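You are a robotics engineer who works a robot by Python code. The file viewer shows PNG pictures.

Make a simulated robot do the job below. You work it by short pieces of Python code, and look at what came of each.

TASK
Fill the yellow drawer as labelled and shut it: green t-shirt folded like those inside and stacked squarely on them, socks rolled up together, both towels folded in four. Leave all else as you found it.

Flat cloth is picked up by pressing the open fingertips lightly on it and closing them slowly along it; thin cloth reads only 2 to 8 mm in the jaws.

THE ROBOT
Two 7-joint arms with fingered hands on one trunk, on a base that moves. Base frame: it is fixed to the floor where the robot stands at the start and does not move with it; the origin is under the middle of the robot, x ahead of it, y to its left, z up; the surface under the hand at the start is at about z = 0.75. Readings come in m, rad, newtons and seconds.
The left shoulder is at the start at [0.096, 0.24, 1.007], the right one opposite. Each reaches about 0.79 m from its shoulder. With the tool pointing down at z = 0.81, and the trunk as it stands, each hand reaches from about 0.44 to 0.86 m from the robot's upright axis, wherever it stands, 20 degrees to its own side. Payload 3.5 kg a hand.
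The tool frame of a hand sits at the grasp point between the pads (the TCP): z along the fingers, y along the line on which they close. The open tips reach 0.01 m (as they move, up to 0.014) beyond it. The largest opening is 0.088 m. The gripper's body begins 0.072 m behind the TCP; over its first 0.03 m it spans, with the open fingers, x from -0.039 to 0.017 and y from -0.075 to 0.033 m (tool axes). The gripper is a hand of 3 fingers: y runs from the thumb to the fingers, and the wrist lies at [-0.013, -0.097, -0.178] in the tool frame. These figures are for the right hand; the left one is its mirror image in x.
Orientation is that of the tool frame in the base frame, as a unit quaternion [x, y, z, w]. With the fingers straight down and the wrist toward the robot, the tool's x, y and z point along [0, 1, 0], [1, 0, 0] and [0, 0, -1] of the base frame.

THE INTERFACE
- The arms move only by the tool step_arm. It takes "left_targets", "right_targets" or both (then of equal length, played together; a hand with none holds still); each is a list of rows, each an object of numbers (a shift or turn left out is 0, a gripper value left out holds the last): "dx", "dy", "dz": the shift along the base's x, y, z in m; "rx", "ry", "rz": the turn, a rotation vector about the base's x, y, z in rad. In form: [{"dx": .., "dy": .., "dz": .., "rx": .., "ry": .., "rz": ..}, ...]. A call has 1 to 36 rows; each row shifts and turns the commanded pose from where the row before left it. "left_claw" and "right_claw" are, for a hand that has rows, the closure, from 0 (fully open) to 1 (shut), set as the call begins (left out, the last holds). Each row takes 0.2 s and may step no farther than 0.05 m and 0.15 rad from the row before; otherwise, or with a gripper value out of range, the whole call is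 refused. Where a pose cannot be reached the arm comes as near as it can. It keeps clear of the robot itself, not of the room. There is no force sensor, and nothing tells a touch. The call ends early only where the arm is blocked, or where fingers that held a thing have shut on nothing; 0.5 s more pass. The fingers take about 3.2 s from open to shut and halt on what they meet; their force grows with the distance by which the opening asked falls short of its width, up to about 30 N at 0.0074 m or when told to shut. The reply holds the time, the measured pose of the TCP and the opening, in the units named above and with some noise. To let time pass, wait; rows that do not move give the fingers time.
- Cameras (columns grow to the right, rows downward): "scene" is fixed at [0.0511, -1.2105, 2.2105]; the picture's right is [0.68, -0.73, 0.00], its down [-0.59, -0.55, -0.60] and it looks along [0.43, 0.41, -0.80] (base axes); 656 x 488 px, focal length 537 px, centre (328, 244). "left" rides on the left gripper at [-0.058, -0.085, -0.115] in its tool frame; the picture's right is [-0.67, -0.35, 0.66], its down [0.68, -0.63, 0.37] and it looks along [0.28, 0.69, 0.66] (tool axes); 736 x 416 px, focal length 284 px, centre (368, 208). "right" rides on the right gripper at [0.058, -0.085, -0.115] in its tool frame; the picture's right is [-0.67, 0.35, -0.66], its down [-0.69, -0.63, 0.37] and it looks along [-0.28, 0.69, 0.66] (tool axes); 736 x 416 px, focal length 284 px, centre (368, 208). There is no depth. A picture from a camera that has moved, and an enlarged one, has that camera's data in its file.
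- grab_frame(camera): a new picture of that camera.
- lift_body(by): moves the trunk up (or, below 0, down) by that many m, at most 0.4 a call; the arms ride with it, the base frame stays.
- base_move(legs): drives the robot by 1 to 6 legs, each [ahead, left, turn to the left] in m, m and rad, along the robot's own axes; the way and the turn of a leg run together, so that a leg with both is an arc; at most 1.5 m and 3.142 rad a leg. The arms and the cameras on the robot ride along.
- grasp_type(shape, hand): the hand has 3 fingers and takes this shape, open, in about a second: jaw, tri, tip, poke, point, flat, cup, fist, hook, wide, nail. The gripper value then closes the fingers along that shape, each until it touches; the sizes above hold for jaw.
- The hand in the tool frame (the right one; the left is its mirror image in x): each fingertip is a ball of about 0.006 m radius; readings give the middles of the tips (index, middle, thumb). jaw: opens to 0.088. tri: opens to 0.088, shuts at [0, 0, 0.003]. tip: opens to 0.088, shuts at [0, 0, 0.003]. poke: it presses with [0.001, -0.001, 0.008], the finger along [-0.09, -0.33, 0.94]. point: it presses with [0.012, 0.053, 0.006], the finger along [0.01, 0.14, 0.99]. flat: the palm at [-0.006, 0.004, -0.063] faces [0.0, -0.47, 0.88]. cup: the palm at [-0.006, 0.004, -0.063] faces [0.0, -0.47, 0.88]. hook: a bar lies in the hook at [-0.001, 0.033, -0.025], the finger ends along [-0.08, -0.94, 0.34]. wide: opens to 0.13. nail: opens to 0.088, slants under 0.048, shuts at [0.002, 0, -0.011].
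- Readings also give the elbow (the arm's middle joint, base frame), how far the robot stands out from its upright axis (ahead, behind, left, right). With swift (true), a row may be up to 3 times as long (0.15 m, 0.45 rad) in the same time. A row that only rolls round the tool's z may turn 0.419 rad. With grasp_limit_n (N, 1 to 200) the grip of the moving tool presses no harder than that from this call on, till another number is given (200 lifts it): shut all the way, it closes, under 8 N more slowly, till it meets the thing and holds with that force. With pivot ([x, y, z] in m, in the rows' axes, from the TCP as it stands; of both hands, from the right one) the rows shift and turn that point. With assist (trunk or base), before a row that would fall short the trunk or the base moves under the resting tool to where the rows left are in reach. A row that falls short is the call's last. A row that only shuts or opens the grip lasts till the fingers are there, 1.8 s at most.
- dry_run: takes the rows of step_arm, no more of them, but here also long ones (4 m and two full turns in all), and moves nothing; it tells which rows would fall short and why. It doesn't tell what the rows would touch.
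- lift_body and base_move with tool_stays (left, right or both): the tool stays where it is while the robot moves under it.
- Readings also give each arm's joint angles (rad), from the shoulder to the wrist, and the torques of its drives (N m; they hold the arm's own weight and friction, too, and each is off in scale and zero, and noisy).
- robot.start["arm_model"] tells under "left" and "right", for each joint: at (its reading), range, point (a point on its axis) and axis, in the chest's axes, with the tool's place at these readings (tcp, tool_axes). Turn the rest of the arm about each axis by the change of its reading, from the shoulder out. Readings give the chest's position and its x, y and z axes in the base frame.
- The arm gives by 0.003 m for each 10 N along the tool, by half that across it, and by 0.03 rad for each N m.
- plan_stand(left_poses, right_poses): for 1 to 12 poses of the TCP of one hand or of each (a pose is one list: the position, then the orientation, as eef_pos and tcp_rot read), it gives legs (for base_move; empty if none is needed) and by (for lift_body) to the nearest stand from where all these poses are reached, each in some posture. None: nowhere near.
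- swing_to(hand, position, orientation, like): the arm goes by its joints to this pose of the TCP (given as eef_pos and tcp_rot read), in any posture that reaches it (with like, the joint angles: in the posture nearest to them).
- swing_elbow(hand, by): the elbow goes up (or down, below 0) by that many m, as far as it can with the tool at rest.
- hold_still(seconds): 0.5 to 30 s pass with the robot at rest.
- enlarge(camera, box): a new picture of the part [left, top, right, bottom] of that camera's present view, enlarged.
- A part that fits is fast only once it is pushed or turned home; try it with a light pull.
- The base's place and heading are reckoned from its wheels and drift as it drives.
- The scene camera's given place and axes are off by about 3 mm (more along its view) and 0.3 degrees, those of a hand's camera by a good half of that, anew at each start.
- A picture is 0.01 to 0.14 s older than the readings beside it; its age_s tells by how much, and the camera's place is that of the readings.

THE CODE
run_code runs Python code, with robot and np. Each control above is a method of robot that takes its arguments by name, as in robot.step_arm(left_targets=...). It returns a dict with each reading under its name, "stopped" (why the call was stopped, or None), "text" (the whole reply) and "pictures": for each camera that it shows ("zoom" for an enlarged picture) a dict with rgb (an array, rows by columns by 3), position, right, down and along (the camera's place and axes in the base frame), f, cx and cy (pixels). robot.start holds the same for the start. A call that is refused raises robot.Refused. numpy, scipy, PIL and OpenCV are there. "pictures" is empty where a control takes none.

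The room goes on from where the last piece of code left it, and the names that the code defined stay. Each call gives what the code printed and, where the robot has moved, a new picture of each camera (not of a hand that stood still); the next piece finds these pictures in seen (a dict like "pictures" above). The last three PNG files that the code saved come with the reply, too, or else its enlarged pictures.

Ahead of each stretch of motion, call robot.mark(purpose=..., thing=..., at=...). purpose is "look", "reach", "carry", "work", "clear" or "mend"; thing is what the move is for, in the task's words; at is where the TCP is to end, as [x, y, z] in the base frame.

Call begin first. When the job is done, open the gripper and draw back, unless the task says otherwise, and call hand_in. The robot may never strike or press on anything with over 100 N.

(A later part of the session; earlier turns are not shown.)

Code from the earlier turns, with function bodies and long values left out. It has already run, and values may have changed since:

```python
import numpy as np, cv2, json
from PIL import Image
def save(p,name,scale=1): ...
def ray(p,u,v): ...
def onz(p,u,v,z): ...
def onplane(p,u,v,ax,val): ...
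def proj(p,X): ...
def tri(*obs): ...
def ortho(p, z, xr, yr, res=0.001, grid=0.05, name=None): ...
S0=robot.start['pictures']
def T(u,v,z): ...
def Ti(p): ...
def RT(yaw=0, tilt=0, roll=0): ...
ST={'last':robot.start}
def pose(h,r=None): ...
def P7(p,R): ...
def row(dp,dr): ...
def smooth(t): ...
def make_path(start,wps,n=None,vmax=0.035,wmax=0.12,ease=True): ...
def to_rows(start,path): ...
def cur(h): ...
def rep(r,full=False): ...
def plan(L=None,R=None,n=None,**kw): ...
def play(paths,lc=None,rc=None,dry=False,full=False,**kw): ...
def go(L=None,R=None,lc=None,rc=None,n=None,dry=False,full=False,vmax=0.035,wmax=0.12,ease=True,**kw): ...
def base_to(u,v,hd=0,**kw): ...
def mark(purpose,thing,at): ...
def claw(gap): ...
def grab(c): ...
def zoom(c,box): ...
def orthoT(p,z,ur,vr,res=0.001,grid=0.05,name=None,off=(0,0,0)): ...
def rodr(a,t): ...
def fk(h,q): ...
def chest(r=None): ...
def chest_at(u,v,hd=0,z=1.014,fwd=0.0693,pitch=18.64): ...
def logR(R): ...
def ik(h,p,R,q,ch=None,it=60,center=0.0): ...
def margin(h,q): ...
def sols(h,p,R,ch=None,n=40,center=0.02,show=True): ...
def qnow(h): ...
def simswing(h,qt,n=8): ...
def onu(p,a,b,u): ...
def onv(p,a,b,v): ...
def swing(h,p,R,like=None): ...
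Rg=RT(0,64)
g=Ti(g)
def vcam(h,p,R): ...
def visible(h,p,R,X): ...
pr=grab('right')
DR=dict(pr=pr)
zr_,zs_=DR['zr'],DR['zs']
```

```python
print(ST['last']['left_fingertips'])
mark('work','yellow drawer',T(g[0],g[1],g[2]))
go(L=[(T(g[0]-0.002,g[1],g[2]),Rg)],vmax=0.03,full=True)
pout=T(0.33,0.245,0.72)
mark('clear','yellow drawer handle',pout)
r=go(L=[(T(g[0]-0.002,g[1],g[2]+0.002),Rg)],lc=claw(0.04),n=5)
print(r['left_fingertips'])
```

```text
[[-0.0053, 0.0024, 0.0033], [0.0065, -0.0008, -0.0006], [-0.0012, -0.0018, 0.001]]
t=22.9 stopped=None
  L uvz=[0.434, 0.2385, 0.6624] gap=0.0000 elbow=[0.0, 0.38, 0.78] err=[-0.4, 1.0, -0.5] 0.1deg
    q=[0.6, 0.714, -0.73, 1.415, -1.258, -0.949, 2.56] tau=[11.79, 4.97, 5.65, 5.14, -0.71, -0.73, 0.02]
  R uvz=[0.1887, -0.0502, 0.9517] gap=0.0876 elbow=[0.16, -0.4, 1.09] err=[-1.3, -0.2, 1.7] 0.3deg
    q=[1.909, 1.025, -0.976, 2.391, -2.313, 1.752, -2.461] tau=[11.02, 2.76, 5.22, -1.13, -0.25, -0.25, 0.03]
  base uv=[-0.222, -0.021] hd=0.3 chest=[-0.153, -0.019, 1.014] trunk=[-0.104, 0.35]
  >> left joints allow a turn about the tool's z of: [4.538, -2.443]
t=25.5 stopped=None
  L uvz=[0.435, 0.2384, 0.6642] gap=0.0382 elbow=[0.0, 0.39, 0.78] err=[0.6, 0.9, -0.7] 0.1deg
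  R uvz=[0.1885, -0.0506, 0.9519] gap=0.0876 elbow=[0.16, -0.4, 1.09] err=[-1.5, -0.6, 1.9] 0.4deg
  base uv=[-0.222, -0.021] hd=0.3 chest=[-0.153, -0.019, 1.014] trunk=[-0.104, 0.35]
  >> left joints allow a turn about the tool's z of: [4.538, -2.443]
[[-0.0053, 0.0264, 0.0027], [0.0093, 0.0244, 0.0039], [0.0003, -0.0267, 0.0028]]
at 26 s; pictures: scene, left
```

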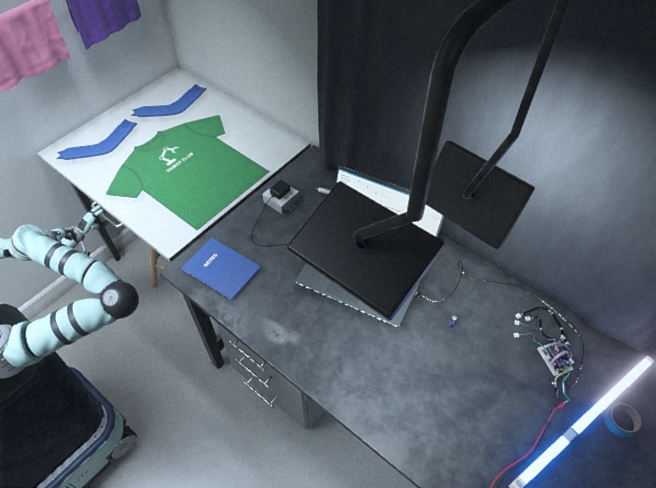

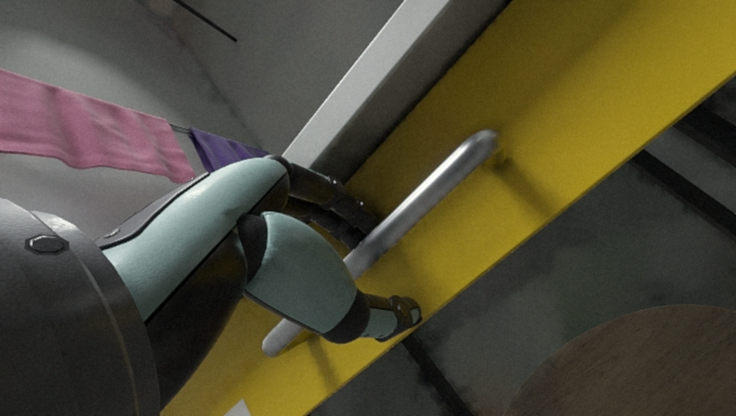

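```python
def follow(h,wps,q,ch,show=True,step=0.04):
    """wps: list of (uvz,R); IK continuation with joint centring"""
    prev=None;out=[]
    for p,R in wps:
        p=T(*p)
        if prev is None: seg=[(p,R)]
        else: seg=make_path(prev,[(p,R)],vmax=step,wmax=0.14,ease=False)
        worst=0;mm=9
        for a,b in seg:
            q,e,pts=ik(h,a,b,q,ch,it=60 if prev is None else 14,center=0.004);worst=max(worst,e);mm=min(mm,margin(h,q))
        prev=(p,R);out.append((worst,mm,q,pts))
        if show: print(h[0],np.round(Ti(p),2),'e=%.3f m=%.2f'%(worst,mm),np.round(q,2),'elb',np.round(pts[3],2),'wr',np.round(pts[5],2))
    return out
for bu,bv in ((0.05,-0.02),(0.1,-0.02),(0.1,-0.06)):
    ch=chest_at(bu,bv);print('base',bu,bv)
    for h,v in (('left',0.33),('right',-0.11)):
        follow(h,[((bu+0.5,v,0.87),RT(0,15)),((0.655,v,0.757),RT()),((0.55,v,1.16),RT(0,30)),((0.46,v,1.14),RT(0,30)),((0.83,v,0.765),RT())],qnow(h),ch)
```

```text
base 0.05 -0.02
l [0.55 0.33 0.87] e=0.000 m=0.15 [ 0.54  2.17 -0.47  2.36  0.84 -0.64  1.74] elb [0.2  0.47 1.16] wr [0.41 0.34 1.02]
l [0.66 0.33 0.76] e=0.000 m=0.29 [ 0.85  1.28 -0.53  1.78  1.3  -1.26  1.04] elb [0.3  0.48 0.93] wr [0.56 0.34 0.93]
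l [0.55 0.33 1.16] e=0.000 m=0.30 [ 1.22  2.25 -0.33  2.07  1.94 -1.    1.  ] elb [0.14 0.47 1.17] wr [0.38 0.34 1.27]
l [0.46 0.33 1.14] e=0.000 m=0.12 [ 1.83  2.44 -0.76  2.34  2.08 -1.11  0.98] elb [0.06 0.47 1.12] wr [0.29 0.34 1.25]
l [0.83 0.33 0.76] e=0.000 m=0.17 [ 1.53  0.86 -1.08  0.66  1.62 -0.98  0.41] elb [0.45 0.34 0.97] wr [0.73 0.34 0.94]
r [ 0.55 -0.11  0.87] e=0.000 m=0.12 [ 2.53  0.91 -2.14  2.39 -2.74  1.42 -1.29] elb [ 0.41 -0.34  1.21] wr [ 0.41 -0.12  1.02]
r [ 0.66 -0.11  0.76] e=0.000 m=0.16 [ 2.15  0.8  -2.09  1.8  -2.43  1.   -1.59] elb [ 0.46 -0.33  1.11] wr [ 0.56 -0.12  0.93]
r [ 0.55 -0.11  1.16] e=0.000 m=0.24 [ 2.73  1.21 -1.53  2.14 -2.41  1.77 -2.16] elb [ 0.33 -0.4   1.24] wr [ 0.38 -0.12  1.27]
r [ 0.46 -0.11  1.14] e=0.000 m=0.13 [ 2.73  1.22 -1.29  2.38 -2.42  2.09 -2.14] elb [ 0.32 -0.41  1.25] wr [ 0.29 -0.12  1.25]
r [ 0.83 -0.11  0.76] e=0.000 m=0.13 [ 1.83  0.45 -1.63  0.65 -2.01  0.96 -2.61] elb [ 0.48 -0.25  1.  ] wr [ 0.73 -0.12  0.94]
base 0.1 -0.02
l [0.6  0.33 0.87] e=0.000 m=0.15 [ 0.54  2.17 -0.47  2.36  0.84 -0.64  1.74] elb [0.25 0.47 1.16] wr [0.46 0.34 1.02]
l [0.66 0.33 0.76] e=0.000 m=0.24 [ 0.66  1.38 -0.41  1.98  1.27 -1.25  1.14] elb [0.32 0.5  0.95] wr [0.56 0.34 0.93]
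l [0.55 0.33 1.16] e=0.000 m=0.25 [ 0.29  1.73  1.04  2.13  1.99 -1.74  1.27] elb [0.25 0.51 1.07] wr [0.38 0.34 1.27]
l [0.46 0.33 1.14] e=0.000 m=0.18 [ 0.24  1.57  1.38  2.33  2.33 -2.11  1.5 ] elb [0.24 0.52 1.02] wr [0.29 0.34 1.25]
l [0.83 0.33 0.76] e=0.000 m=0.15 [ 1.21  0.95 -0.59  1.12  1.3  -1.26  0.66] elb [0.45 0.4  0.92] wr [0.73 0.34 0.94]
r [ 0.6  -0.11  0.87] e=0.000 m=0.12 [ 2.53  0.91 -2.14  2.39 -2.74  1.42 -1.29] elb [ 0.46 -0.34  1.21] wr [ 0.46 -0.12  1.02]
r [ 0.66 -0.11  0.76] e=0.000 m=0.15 [ 2.2   0.82 -2.12  2.   -2.55  1.1  -1.44] elb [ 0.5  -0.33  1.12] wr [ 0.56 -0.12  0.93]
r [ 0.55 -0.11  1.16] e=0.000 m=0.15 [ 2.75  1.23 -1.4   2.25 -2.4   1.95 -2.18] elb [ 0.37 -0.41  1.25] wr [ 0.38 -0.12  1.27]
r [ 0.46 -0.11  1.14] e=0.000 m=0.07 [ 2.76  1.19 -1.14  2.45 -2.38  2.28 -2.15] elb [ 0.37 -0.4   1.26] wr [ 0.29 -0.12  1.25]
r [ 0.83 -0.11  0.76] e=0.000 m=0.04 [ 1.87  0.66 -1.69  1.13 -2.22  1.02 -2.27] elb [ 0.53 -0.3   1.03] wr [ 0.73 -0.12  0.94]
base 0.1 -0.06
l [0.6  0.33 0.87] e=0.000 m=0.23 [ 0.54  2.27 -0.61  2.29  0.64 -0.41  1.81] elb [0.24 0.42 1.18] wr [0.46 0.34 1.02]
l [0.66 0.33 0.76] e=0.000 m=0.18 [-0.69  2.39  0.37  1.81  1.03 -0.28  1.49] elb [0.36 0.39 1.14] wr [0.56 0.34 0.93]
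l [0.55 0.33 1.16] e=0.000 m=0.14 [ 1.69  2.37 -0.75  2.13  2.09 -1.05  0.81] elb [0.14 0.43 1.14] wr [0.38 0.34 1.27]
l [0.46 0.33 1.14] e=0.000 m=0.04 [ 2.29  2.52 -1.03  2.33  2.25 -1.4   0.88] elb [0.1  0.44 1.05] wr [0.29 0.34 1.25]
l [0.83 0.33 0.76] e=0.000 m=0.09 [ 1.64  1.17 -1.57  1.05  1.81 -0.75  0.52] elb [0.46 0.37 1.02] wr [0.73 0.34 0.94]
r [ 0.6  -0.11  0.87] e=0.000 m=0.20 [ 2.53  0.78 -2.07  2.31 -2.67  1.45 -1.27] elb [ 0.47 -0.34  1.21] wr [ 0.46 -0.12  1.02]
r [ 0.66 -0.11  0.76] e=0.000 m=0.22 [ 2.2   0.71 -2.07  1.93 -2.5   1.13 -1.44] elb [ 0.51 -0.34  1.12] wr [ 0.56 -0.12  0.93]
r [ 0.55 -0.11  1.16] e=0.000 m=0.20 [ 2.77  1.09 -1.42  2.17 -2.42  1.97 -2.13] elb [ 0.38 -0.41  1.26] wr [ 0.38 -0.12  1.27]
r [ 0.46 -0.11  1.14] e=0.000 m=0.15 [ 2.79  1.03 -1.19  2.36 -2.43  2.32 -2.1 ] elb [ 0.38 -0.39  1.27] wr [ 0.29 -0.12  1.25]
r [ 0.83 -0.11  0.76] e=0.000 m=0.13 [ 1.9   0.54 -1.71  1.04 -2.2   1.04 -2.26] elb [ 0.53 -0.31  1.03] wr [ 0.73 -0.12  0.94]
at 26 s; pictures: none, as the robot has not moved
```

```python
mark('clear','yellow drawer handle',T(0.33,0.34,0.85))
L=[(T(0.375,0.24,0.69),RT(0,58)),(T(0.34,0.28,0.77),RT(0,30)),(T(0.335,0.345,0.85),RT(0,0))]
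R=[(T(0.335,-0.095,0.85),RT(0,0))]
r=go(L,R,dry=True)
if 'every row' in r['text']:
    go(L,R,lc=claw(0.05),rc=claw(0.05),full=True)
    mark('reach','green t-shirt',T(0.64,0.33,0.85))
    r=base_to(0.08,-0.04,0)
    print(r['left_fingertips'],r['right_fingertips'],r['stands out'])
```

```text
dry 12 rows: every row is in reach
left fingertips at the last pose, as now bent (base frame): [[0.342, 0.359, 0.847], [0.34, 0.373, 0.846], [0.289, 0.362, 0.847]]
right fingertips at the last pose, as now bent (base frame): [[0.387, -0.07, 0.85], [0.388, -0.084, 0.849], [0.288, -0.08, 0.85]]
t=28.4 stopped=None
  L uvz=[0.335, 0.3465, 0.8503] gap=0.0494 elbow=[-0.01, 0.51, 1.05] err=[0.0, 1.5, 0.3] 0.3deg
    q=[0.948, 1.686, -0.597, 2.005, 1.58, -1.182, 1.094] tau=[7.48, 8.97, 6.15, -0.07, -0.24, 0.12, 0.04]
  R uvz=[0.3335, -0.0952, 0.8513] gap=0.0502 elbow=[0.17, -0.39, 1.05] err=[-1.5, -0.2, 1.3] 0.3deg
    q=[1.796, 0.965, -1.3, 2.044, -2.695, 1.759, -2.162] tau=[12.81, 3.7, 6.25, 0.38, -0.45, -0.29, -0.03]
  base uv=[-0.222, -0.021] hd=0.3 chest=[-0.153, -0.018, 1.015] trunk=[-0.104, 0.35]
  >> left joints allow a turn about the tool's z of: [1.92, -1.222]
  >> right joints allow a turn about the tool's z of: [5.585, -0.873]
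t=31.2 stopped=None
  L uvz=[0.6442, 0.3237, 0.8506] gap=0.0494 elbow=[0.3, 0.48, 1.04]
  R uvz=[0.6404, -0.1175, 0.8518] gap=0.0502 elbow=[0.48, -0.41, 1.05]
  base uv=[0.088, -0.037] hd=-0.2 chest=[0.155, -0.039, 1.015] trunk=[-0.105, 0.35]
[[-0.005, 0.0311, 0.0033], [0.009, 0.0306, 0.0038], [-0.0005, -0.032, 0.004]] [[0.005, 0.032, 0.0025], [-0.0093, 0.0312, 0.0037], [-0.0003, -0.0306, 0.0033]] [0.62, 0.24, 0.6, 0.43]
at 31 s; pictures: scene, right, left
```

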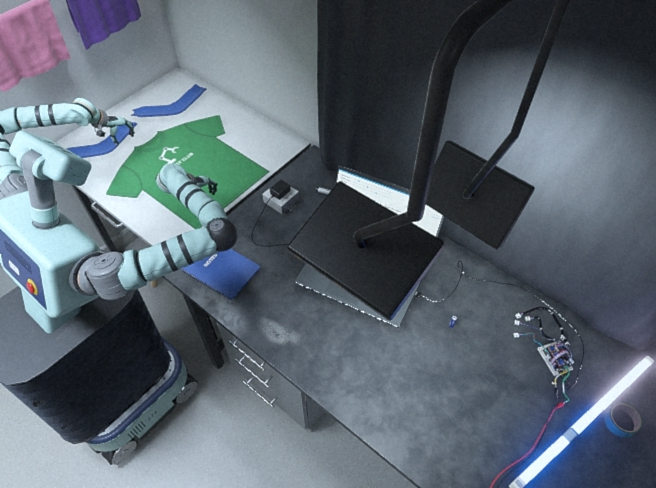

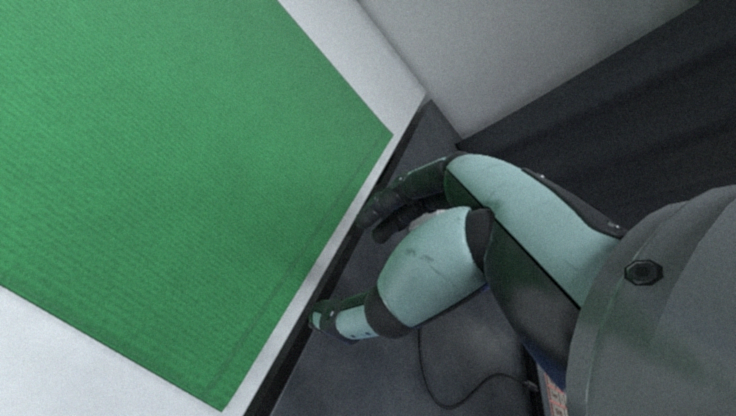

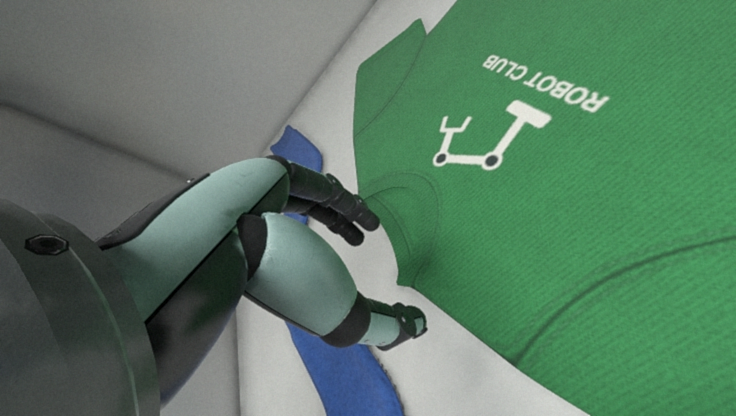

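```python
pl,pr=seen['left'],seen['right']
a=orthoT(pl,0.755,(0.52,0.96),(0.12,0.46),res=0.0007)
b=orthoT(pr,0.755,(0.52,0.96),(-0.2,0.14),res=0.0007)
Image.fromarray(np.hstack([a,b])).save('o1.png')
for nm,a_,b_ in [('joint1',(491,161),(S0['left'],406,98)),('joint2',(440,159),(S0['left'],380,102))]:
    X,e=tri((pl,*a_),b_);print(nm,np.round(Ti(X),4),e)
save(zoom('right',[130,300,330,416]),'z1.png')
save(zoom('left',[340,220,560,380]),'z2.png')
```

```text
joint1 [0.7204 0.2334 0.7453] [0.0018, 0.0018]
joint2 [0.7566 0.262  0.7543] [0.0017, 0.0017]
at 31 s; pictures: o1.png, z1.png, z2.png
```

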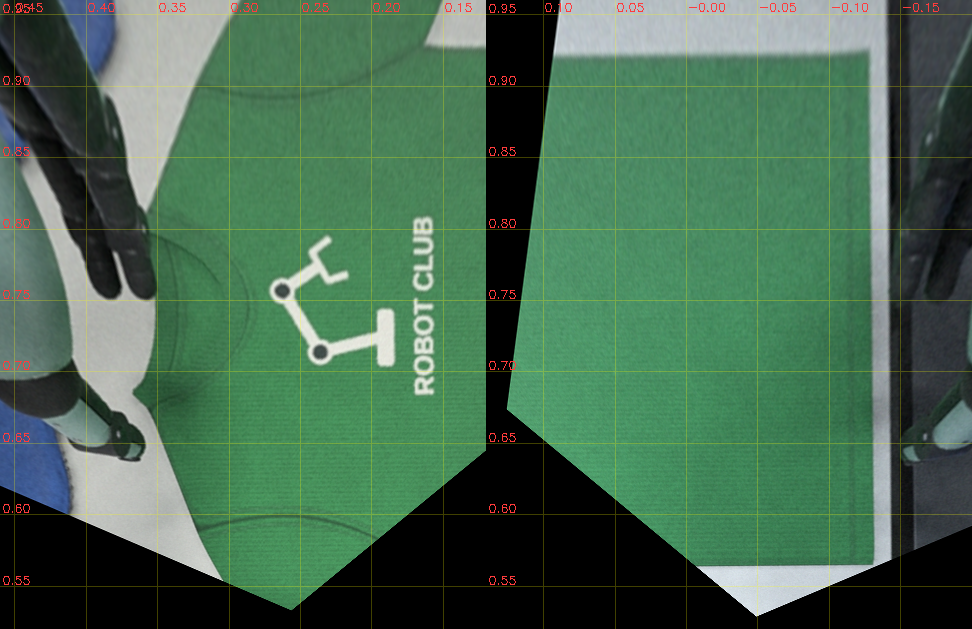

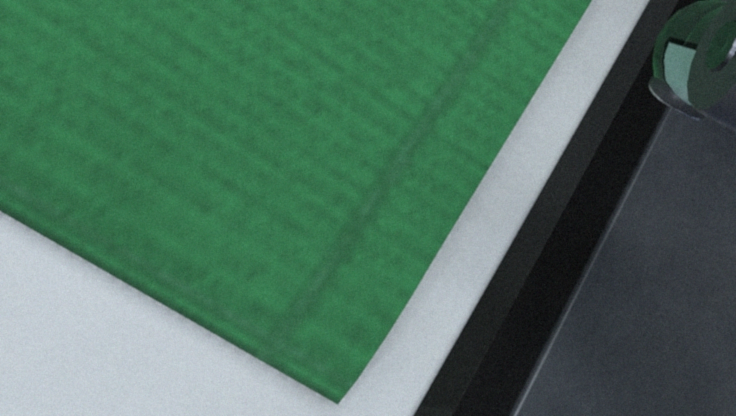

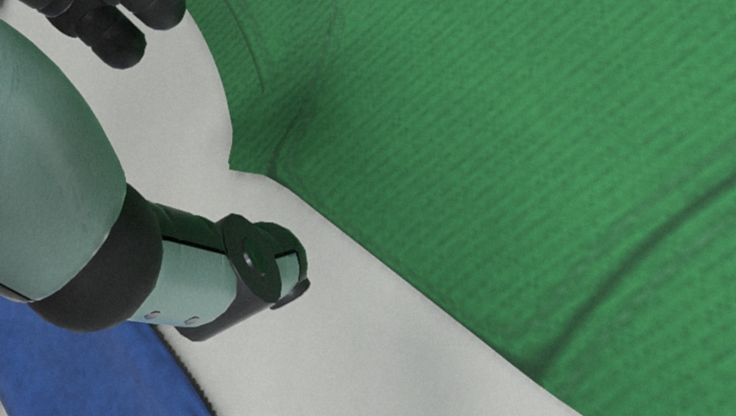

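```python
mark('reach','green t-shirt',T(0.655,0.32,0.761))
Rd=RT()
def LR(u,z,vl=0.32,vr=-0.108,R=None): return dict(L=[(T(u,vl,z),R or Rd)],R=[(T(u,vr,z),R or Rd)])
r=go(L=[(T(0.655,0.32,0.80),Rd),(T(0.655,0.32,0.767),Rd)],R=[(T(0.655,-0.108,0.80),Rd),(T(0.655,-0.108,0.767),Rd)],vmax=0.02,full=True)
r=go(**LR(0.655,0.7615),n=2,full=True)
print(r['left_fingertips'],r['right_fingertips'])
```

```text
t=33.4 stopped=None
  L uvz=[0.6551, 0.3196, 0.7671] gap=0.0494 elbow=[0.31, 0.48, 0.99] err=[0.1, -0.4, 0.1] 0.3deg
    q=[0.848, 1.525, -0.661, 1.948, 1.314, -1.091, 1.131] tau=[7.98, 9.2, 6.2, 0.54, -0.21, 0.13, 0.02]
  R uvz=[0.6562, -0.1089, 0.7667] gap=0.0502 elbow=[0.49, -0.39, 1.02] err=[1.2, -0.9, -0.3] 0.3deg
    q=[1.737, 0.874, -1.487, 1.939, -2.777, 1.557, -1.986] tau=[13.25, 3.82, 6.27, 0.74, -0.32, -0.23, -0.04]
  base uv=[0.088, -0.037] hd=-0.2 chest=[0.155, -0.039, 1.014] trunk=[-0.105, 0.35]
  >> left joints allow a turn about the tool's z of: [2.269, -1.222]
  >> right joints allow a turn about the tool's z of: [5.585, -0.873]
t=34.1 stopped=None
  L uvz=[0.6551, 0.3203, 0.7617] gap=0.0494 elbow=[0.31, 0.48, 0.99] err=[0.1, 0.3, 0.2] 0.3deg
    q=[0.84, 1.517, -0.665, 1.943, 1.297, -1.08, 1.129] tau=[7.73, 8.52, 5.53, 0.44, -0.24, 0.0, 0.04]
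  R uvz=[0.6565, -0.1087, 0.7617] gap=0.0504 elbow=[0.49, -0.39, 1.01] err=[1.5, -0.7, 0.2] 0.3deg
    q=[1.728, 0.867, -1.492, 1.93, -2.787, 1.55, -1.979] tau=[12.42, 2.9, 5.57, 0.53, -0.13, -0.16, -0.05]
  base uv=[0.088, -0.037] hd=-0.2 chest=[0.155, -0.039, 1.014] trunk=[-0.105, 0.35]
  >> left joints allow a turn about the tool's z of: [2.269, -1.222]
  >> right joints allow a turn about the tool's z of: [5.585, -0.873]
[[-0.005, 0.0311, 0.0033], [0.009, 0.0306, 0.0038], [-0.0005, -0.032, 0.004]] [[0.005, 0.032, 0.0025], [-0.0093, 0.0312, 0.0037], [-0.0003, -0.0306, 0.0033]]
at 34 s; pictures: scene, right, left
```

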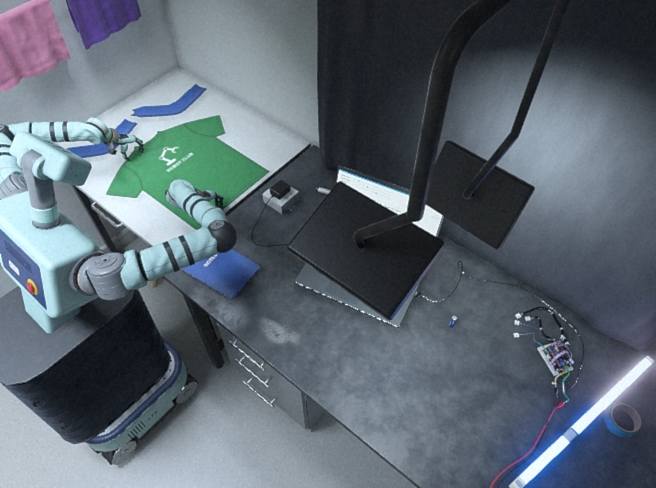

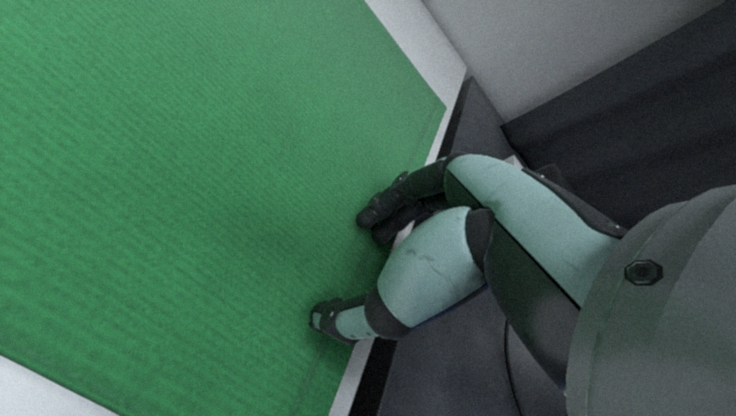

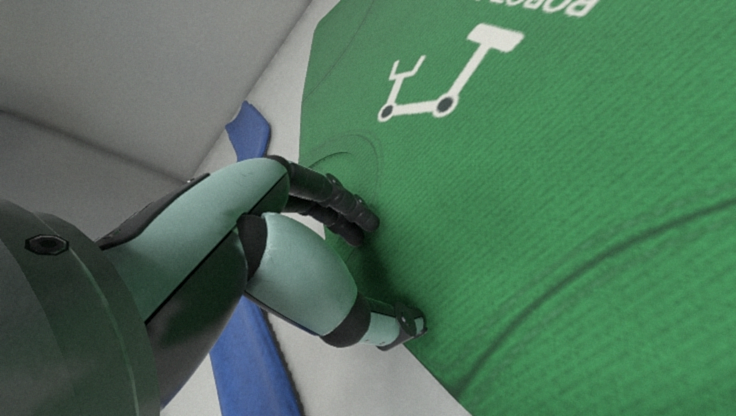

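```python
r=go(**LR(0.655,0.760),n=1,full=True)
r=go(**LR(0.655,0.760),n=10,lc=1,rc=1,full=True)
print(r['left_fingertips'],r['right_fingertips'])
save(zoom('right',[230,150,490,340]),'z1.png')
save(zoom('left',[250,150,510,340]),'z2.png')
```

```text
t=34.7 stopped=None
  L uvz=[0.6552, 0.3203, 0.7612] gap=0.0494 elbow=[0.31, 0.48, 0.99] err=[0.2, 0.3, 1.2] 0.3deg
    q=[0.838, 1.513, -0.665, 1.939, 1.292, -1.079, 1.129] tau=[6.05, 8.16, 4.83, 0.45, -0.13, 0.01, -0.04]
  R uvz=[0.6563, -0.1088, 0.7613] gap=0.0504 elbow=[0.49, -0.39, 1.01] err=[1.3, -0.8, 1.3] 0.3deg
    q=[1.726, 0.866, -1.492, 1.929, -2.789, 1.546, -1.977] tau=[10.83, 2.56, 4.02, 0.86, 0.27, -0.03, -0.08]
  base uv=[0.088, -0.037] hd=-0.2 chest=[0.154, -0.039, 1.015] trunk=[-0.105, 0.35]
  >> left joints allow a turn about the tool's z of: [2.269, -1.222]
  >> right joints allow a turn about the tool's z of: [5.585, -0.873]
t=39.4 stopped=None
  L uvz=[0.6551, 0.3197, 0.7622] gap=0.0000 elbow=[0.31, 0.48, 0.99] err=[0.1, -0.3, 2.2] 0.3deg
    q=[0.841, 1.513, -0.665, 1.937, 1.3, -1.082, 1.127] tau=[5.51, 8.65, 4.33, 0.04, -0.22, -0.33, -0.08]
  R uvz=[0.6561, -0.1086, 0.7614] gap=0.0000 elbow=[0.49, -0.39, 1.01] err=[1.1, -0.6, 1.4] 0.2deg
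    q=[1.726, 0.866, -1.492, 1.927, -2.786, 1.546, -1.979] tau=[10.77, 3.15, 4.03, 0.9, 0.01, 0.1, -0.09]
  base uv=[0.088, -0.037] hd=-0.2 chest=[0.154, -0.039, 1.015] trunk=[-0.105, 0.35]
  >> left joints allow a turn about the tool's z of: [2.269, -1.222]
  >> right joints allow a turn about the tool's z of: [5.585, -0.873]
[[-0.005, 0.0034, 0.0044], [0.0097, 0.0027, 0.0033], [0.0007, -0.0104, 0.0038]] [[0.0041, 0.0022, 0.0038], [-0.0088, -0.0007, 0.0035], [-0.0005, -0.0093, 0.0024]]
at 39 s; pictures: scene, right, left, z1.png, z2.png
```

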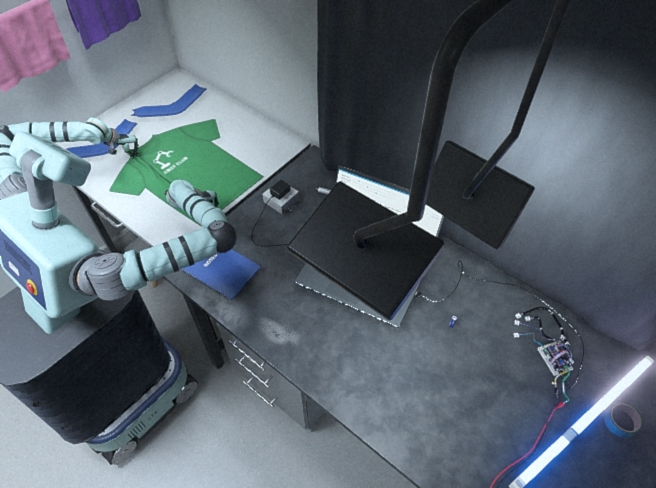

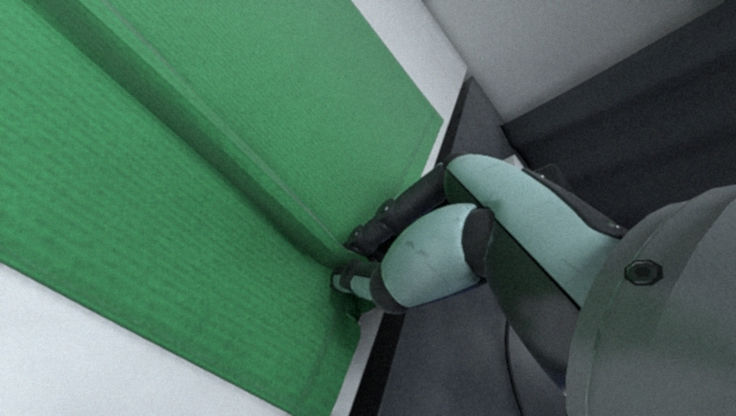

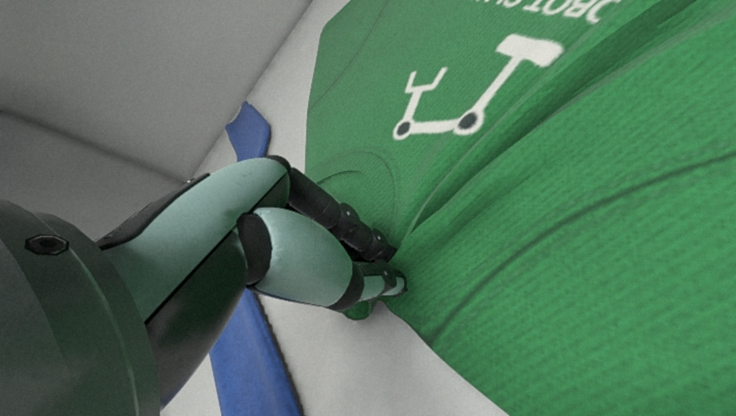

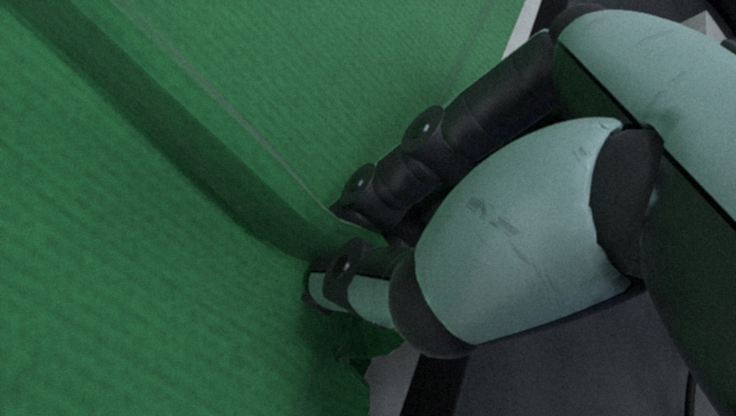

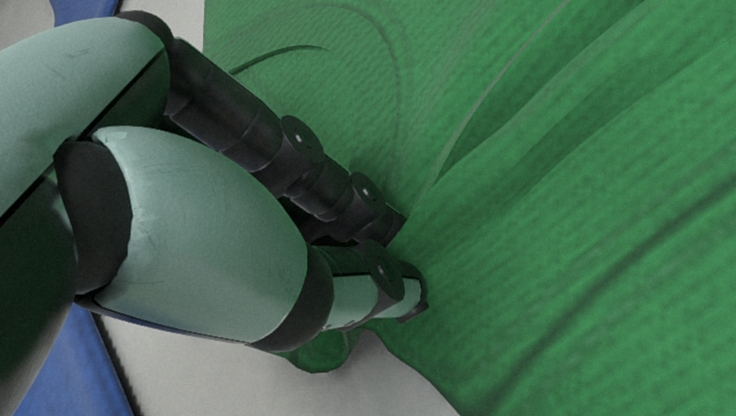

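```python
mark('work','green t-shirt',T(0.655,0.322,0.89))
r=go(**LR(0.655,0.89,0.322,-0.110),vmax=0.02,full=True)
print(r['left_fingertips'],r['right_fingertips'])
save(zoom('scene',[70,70,300,241]),'z1.png')
```

```text
t=41.4 stopped=None
  L uvz=[0.6553, 0.3225, 0.8902] gap=0.0000 elbow=[0.31, 0.48, 1.05] err=[0.3, 0.5, 0.2] 0.3deg
    q=[1.061, 1.663, -0.576, 1.951, 1.7, -1.319, 1.079] tau=[8.15, 8.1, 6.07, -1.08, -0.44, -0.03, 0.0]
  R uvz=[0.6557, -0.1106, 0.8904] gap=0.0000 elbow=[0.48, -0.4, 1.09] err=[0.7, -0.6, 0.4] 0.2deg
    q=[1.977, 0.976, -1.393, 1.963, -2.52, 1.672, -2.154] tau=[13.12, 3.74, 5.98, -0.89, -0.37, -0.09, -0.06]
  base uv=[0.088, -0.037] hd=-0.2 chest=[0.155, -0.039, 1.014] trunk=[-0.105, 0.35]
  >> left joints allow a turn about the tool's z of: [1.745, -1.222]
  >> right joints allow a turn about the tool's z of: [5.585, -0.698]
[[-0.005, 0.0034, 0.0044], [0.0106, 0.0037, 0.0044], [0.0007, -0.0104, 0.0038]] [[0.0041, 0.0022, 0.0038], [-0.0088, -0.0007, 0.0035], [-0.0005, -0.0093, 0.0024]]
at 42 s; pictures: scene, right, left, z1.png
```

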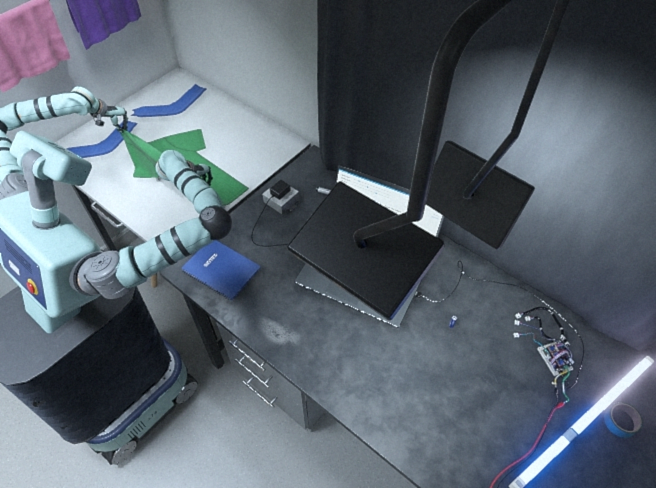

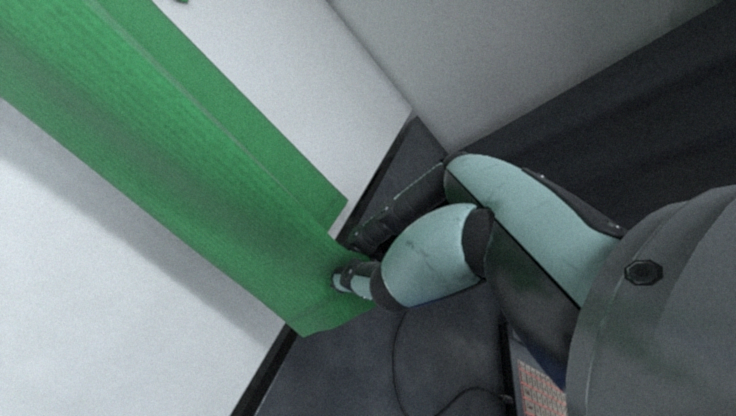

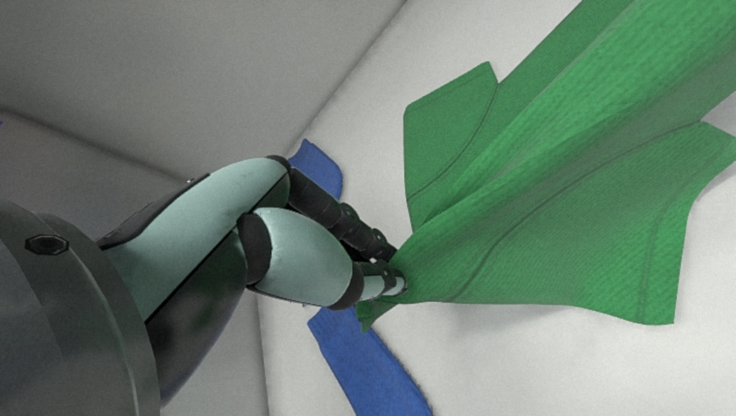

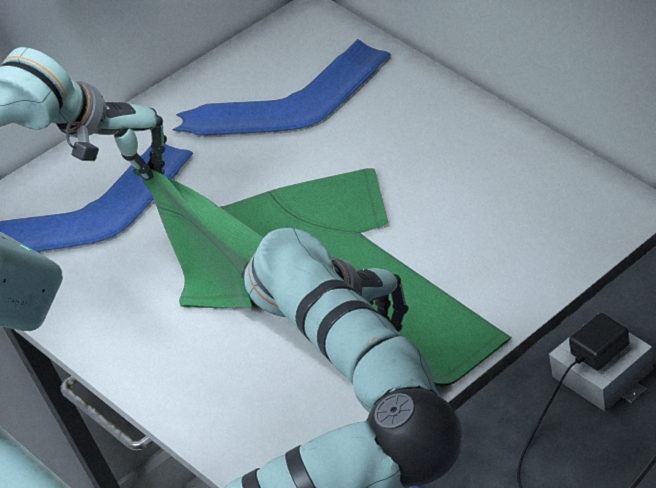

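```python
def draw(p,pts,name=None,col=(255,0,0),im=None,r=2):
    im=p['rgb'].copy() if im is None else im
    for a in proj(p,np.array(pts)):
        if np.all(np.abs(a)<5000): cv2.circle(im,(int(round(a[0])),int(round(a[1]))),r,col,-1)
    if name: Image.fromarray(im).save(name)
    return im
ims=[]
for c in('left','right'):
    im=None
    for dz,col in((0,(255,0,0)),(-0.02,(255,255,0)),(-0.04,(0,255,255))):
        im=draw(seen[c],[T(0.655,v,0.89+dz) for v in np.linspace(-0.11,0.32,23)],col=col,im=im)
    ims.append(im)
Image.fromarray(np.vstack(ims)).save('o1.png')
R30=RT(0,20)
L=[(T(0.60,0.326,1.03),RT(0,10)),(T(0.53,0.326,1.165),R30)];R=[(T(0.60,-0.114,1.03),RT(0,10)),(T(0.53,-0.114,1.165),R30)]
go(L,R,dry=True);
```

```text
dry 10 rows: every row is in reach
left fingertips at the last pose, as now bent (base frame): [[0.517, 0.348, 1.162], [0.516, 0.364, 1.162], [0.504, 0.353, 1.158]]
right fingertips at the last pose, as now bent (base frame): [[0.539, -0.081, 1.162], [0.537, -0.095, 1.161], [0.528, -0.087, 1.158]]
at 42 s; pictures: scene, o1.png
```

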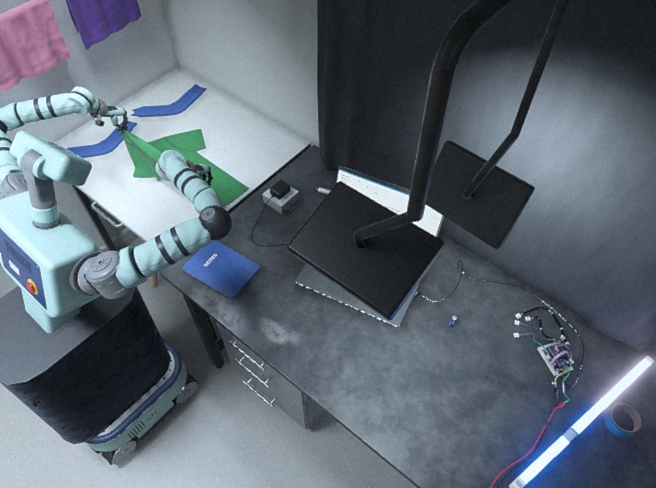

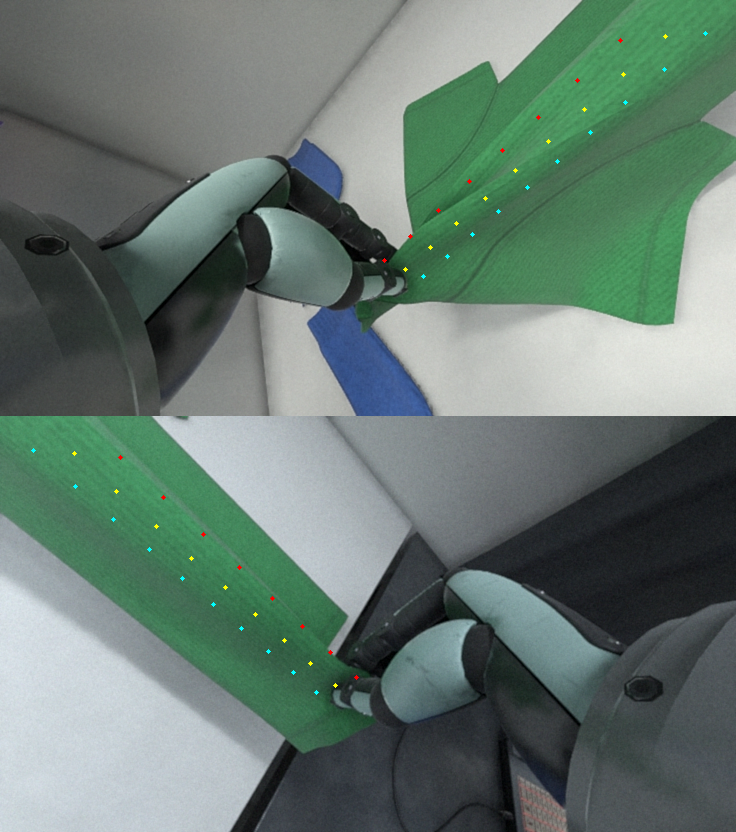

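```python
mark('work','green t-shirt',T(0.52,0.324,1.16))
L=[(T(0.59,0.324,1.03),RT(0,10)),(T(0.52,0.324,1.16),R30)];R=[(T(0.59,-0.112,1.03),RT(0,10)),(T(0.52,-0.112,1.16),R30)]
go(L,R,vmax=0.022,full=True)
save(zoom('scene',[20,50,280,243]),'z1.png')
```

```text
t=45.5 stopped=None
  L uvz=[0.52, 0.3241, 1.1604] gap=0.0000 elbow=[0.14, 0.45, 1.16] err=[-0.0, 0.1, 0.4] 0.3deg
    q=[1.482, 2.337, -0.454, 2.063, 2.321, -1.306, 0.902] tau=[0.64, 3.45, 3.66, -3.48, -0.59, 0.14, 0.01]
  R uvz=[0.5206, -0.1122, 1.1598] gap=0.0000 elbow=[0.38, -0.41, 1.24] err=[0.6, -0.2, -0.2] 0.6deg
    q=[2.642, 1.141, -1.222, 2.119, -2.337, 2.121, -2.339] tau=[7.29, 0.2, 3.53, -3.01, -0.61, -0.19, -0.06]
  base uv=[0.088, -0.037] hd=-0.2 chest=[0.154, -0.039, 1.014] trunk=[-0.105, 0.35]
  >> left joints allow a turn about the tool's z of: [1.047, -1.571]
  >> right joints allow a turn about the tool's z of: [1.396, -0.698]
at 46 s; pictures: scene, right, left, z1.png
```

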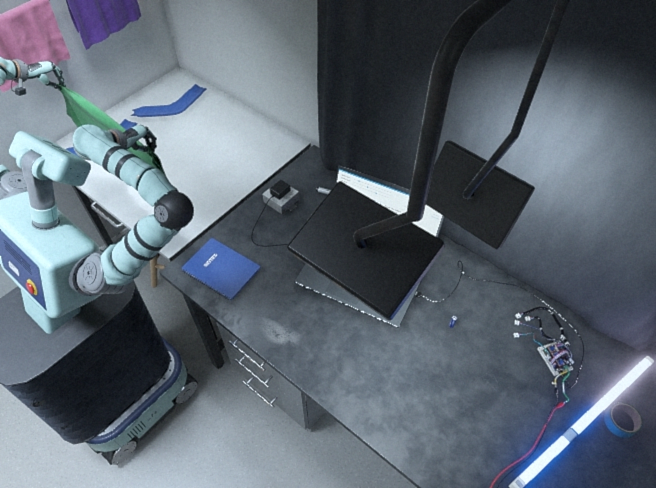

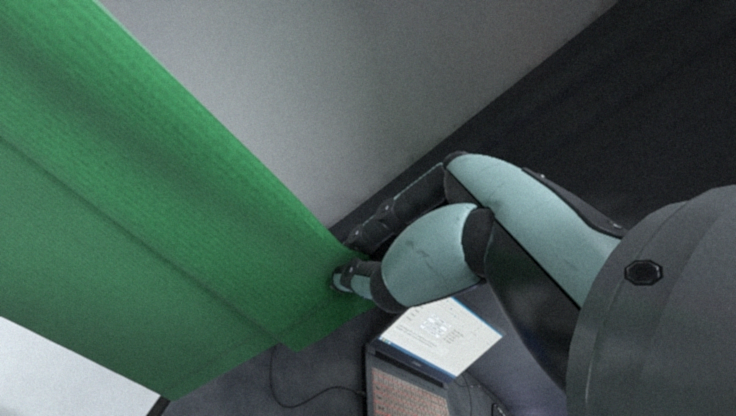

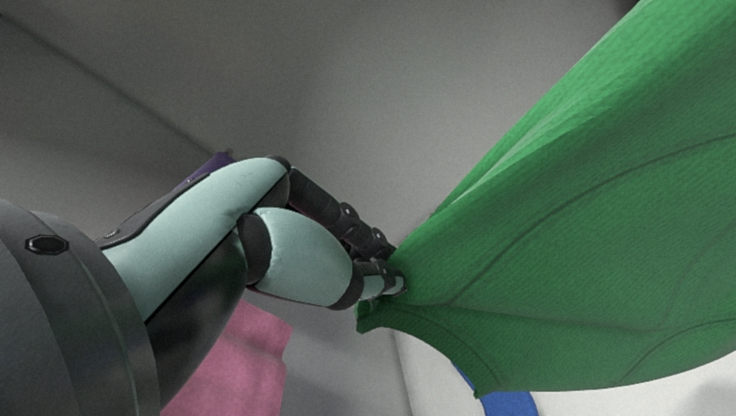

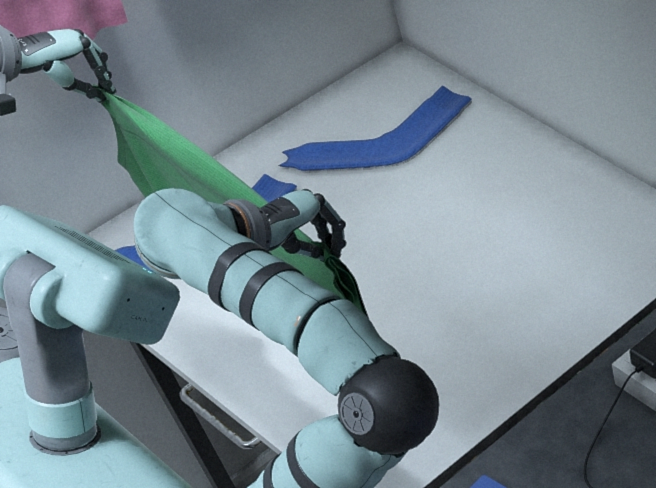

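```python
mark('work','green t-shirt',T(0.86,0.324,0.775))
wp=[(0.495,1.145,20),(0.58,1.05,15),(0.70,0.925,8),(0.80,0.825,0),(0.86,0.775,0)]
L=[(T(u,0.324,z),RT(0,t)) for u,z,t in wp];R=[(T(u,-0.112,z),RT(0,t)) for u,z,t in wp]
r=go(L,R,vmax=0.022,dry=True)
if 'every row' in r['text']:
    go(L,R,vmax=0.022,full=True)
    save(zoom('scene',[70,70,300,241]),'z1.png')
```

```text
dry 29 rows: right hand would fall short: row 1, 2, 3 (row 1: the arm would meet the robot's body; short by 0.01 m and 0.0 rad; another posture of the arm reaches the last pose; with assist the robot looks for a place from which the rows are in reach)
left fingertips at the last pose, as now bent (base frame): [[0.846, 0.364, 0.771], [0.845, 0.38, 0.771], [0.833, 0.368, 0.771]]
right fingertips at the last pose, as now bent (base frame): [[0.867, -0.062, 0.772], [0.865, -0.076, 0.772], [0.856, -0.067, 0.772]]
at 47 s; pictures: scene
```

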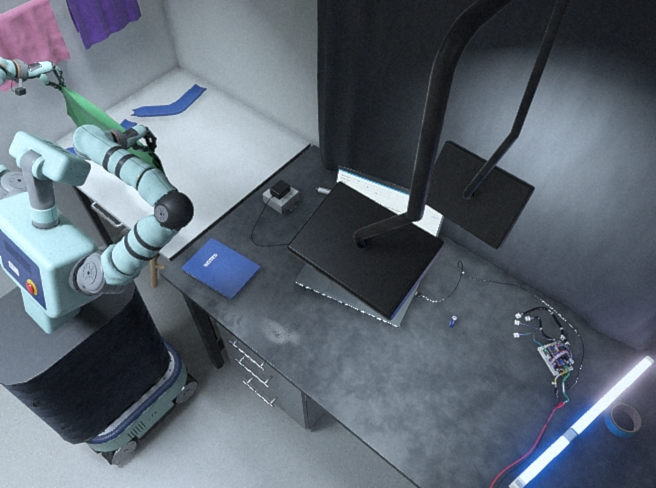

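```python
mark('work','green t-shirt',T(0.88,0.324,0.775))
wp=[(0.535,1.12,18),(0.61,1.045,14),(0.72,0.935,8),(0.82,0.835,3),(0.882,0.775,0)]
L=[(T(u,0.324,z),RT(0,t)) for u,z,t in wp];R=[(T(u,-0.112,z),RT(0,t)) for u,z,t in wp]
r=go(L,R,vmax=0.022,dry=True)
if 'every row' in r['text']:
    go(L,R,vmax=0.022,full=True)
    save(zoom('scene',[70,70,300,241]),'z1.png')
```

```text
dry 28 rows: right hand would fall short: row 28 (row 28: the arm is stretched; short by 0.005 m and 0.0 rad; the last pose is in reach with the trunk moved by -0.1 m; with assist the robot looks for a place from which the rows are in reach)
left fingertips at the last pose, as now bent (base frame): [[0.868, 0.365, 0.771], [0.866, 0.381, 0.771], [0.855, 0.37, 0.771]]
right fingertips at the last pose, as now bent (base frame): [[0.889, -0.06, 0.772], [0.887, -0.074, 0.772], [0.877, -0.066, 0.772]]
at 47 s; pictures: scene
```

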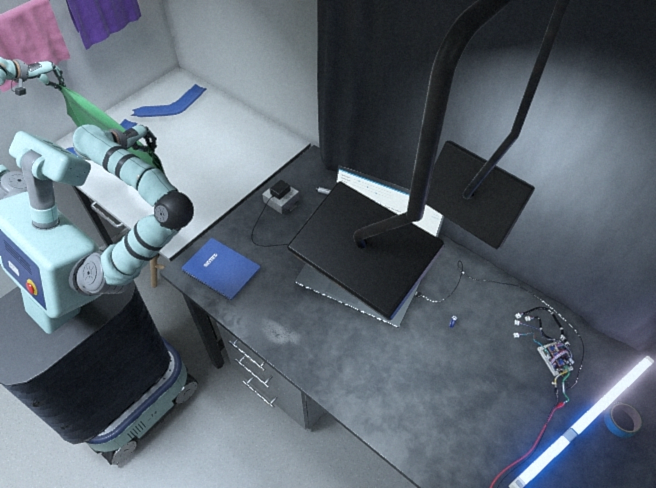

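```python
wp=[(0.535,1.12,18),(0.61,1.045,15),(0.72,0.935,12),(0.82,0.835,9),(0.882,0.775,8)]
L=[(T(u,0.324,z),RT(0,t)) for u,z,t in wp];R=[(T(u,-0.112,z),RT(0,t)) for u,z,t in wp]
r=go(L,R,vmax=0.022,dry=True)
if 'every row' in r['text']:
    go(L,R,vmax=0.022,full=True)
    zs=zoom('scene',[70,70,300,241]);save(zs,'z1.png')
    orthoT(zs,0.757,(0.4,1.0),(-0.2,0.5),res=0.0008,name='o1.png')
```

```text
dry 28 rows: every row is in reach
left fingertips at the last pose, as now bent (base frame): [[0.868, 0.365, 0.772], [0.867, 0.381, 0.771], [0.855, 0.37, 0.77]]
right fingertips at the last pose, as now bent (base frame): [[0.889, -0.06, 0.772], [0.887, -0.074, 0.771], [0.879, -0.066, 0.77]]
t=58.0 stopped=None
  L uvz=[0.8821, 0.3237, 0.7753] gap=0.0000 elbow=[0.47, 0.34, 0.95] err=[0.1, -0.3, 0.3] 0.3deg
    q=[1.403, 0.887, -0.794, 0.777, 1.353, -0.923, 0.414] tau=[14.9, 7.78, 4.04, 1.54, -0.31, 0.15, -0.05]
  R uvz=[0.8823, -0.112, 0.7747] gap=0.0000 elbow=[0.51, -0.27, 0.98] err=[0.3, -0.0, -0.3] 0.3deg
    q=[1.738, 0.45, -1.339, 0.745, -2.466, 0.993, -2.485] tau=[17.08, 5.04, 4.48, -0.04, -0.28, -0.22, -0.1]
  base uv=[0.088, -0.037] hd=-0.2 chest=[0.156, -0.039, 1.015] trunk=[-0.105, 0.35]
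  >> left joints allow a turn about the tool's z of: [0.349, -1.047]
  >> right joints allow a turn about the tool's z of: [0.349, -0.349]
at 58 s; pictures: scene, right, left, z1.png, o1.png
```

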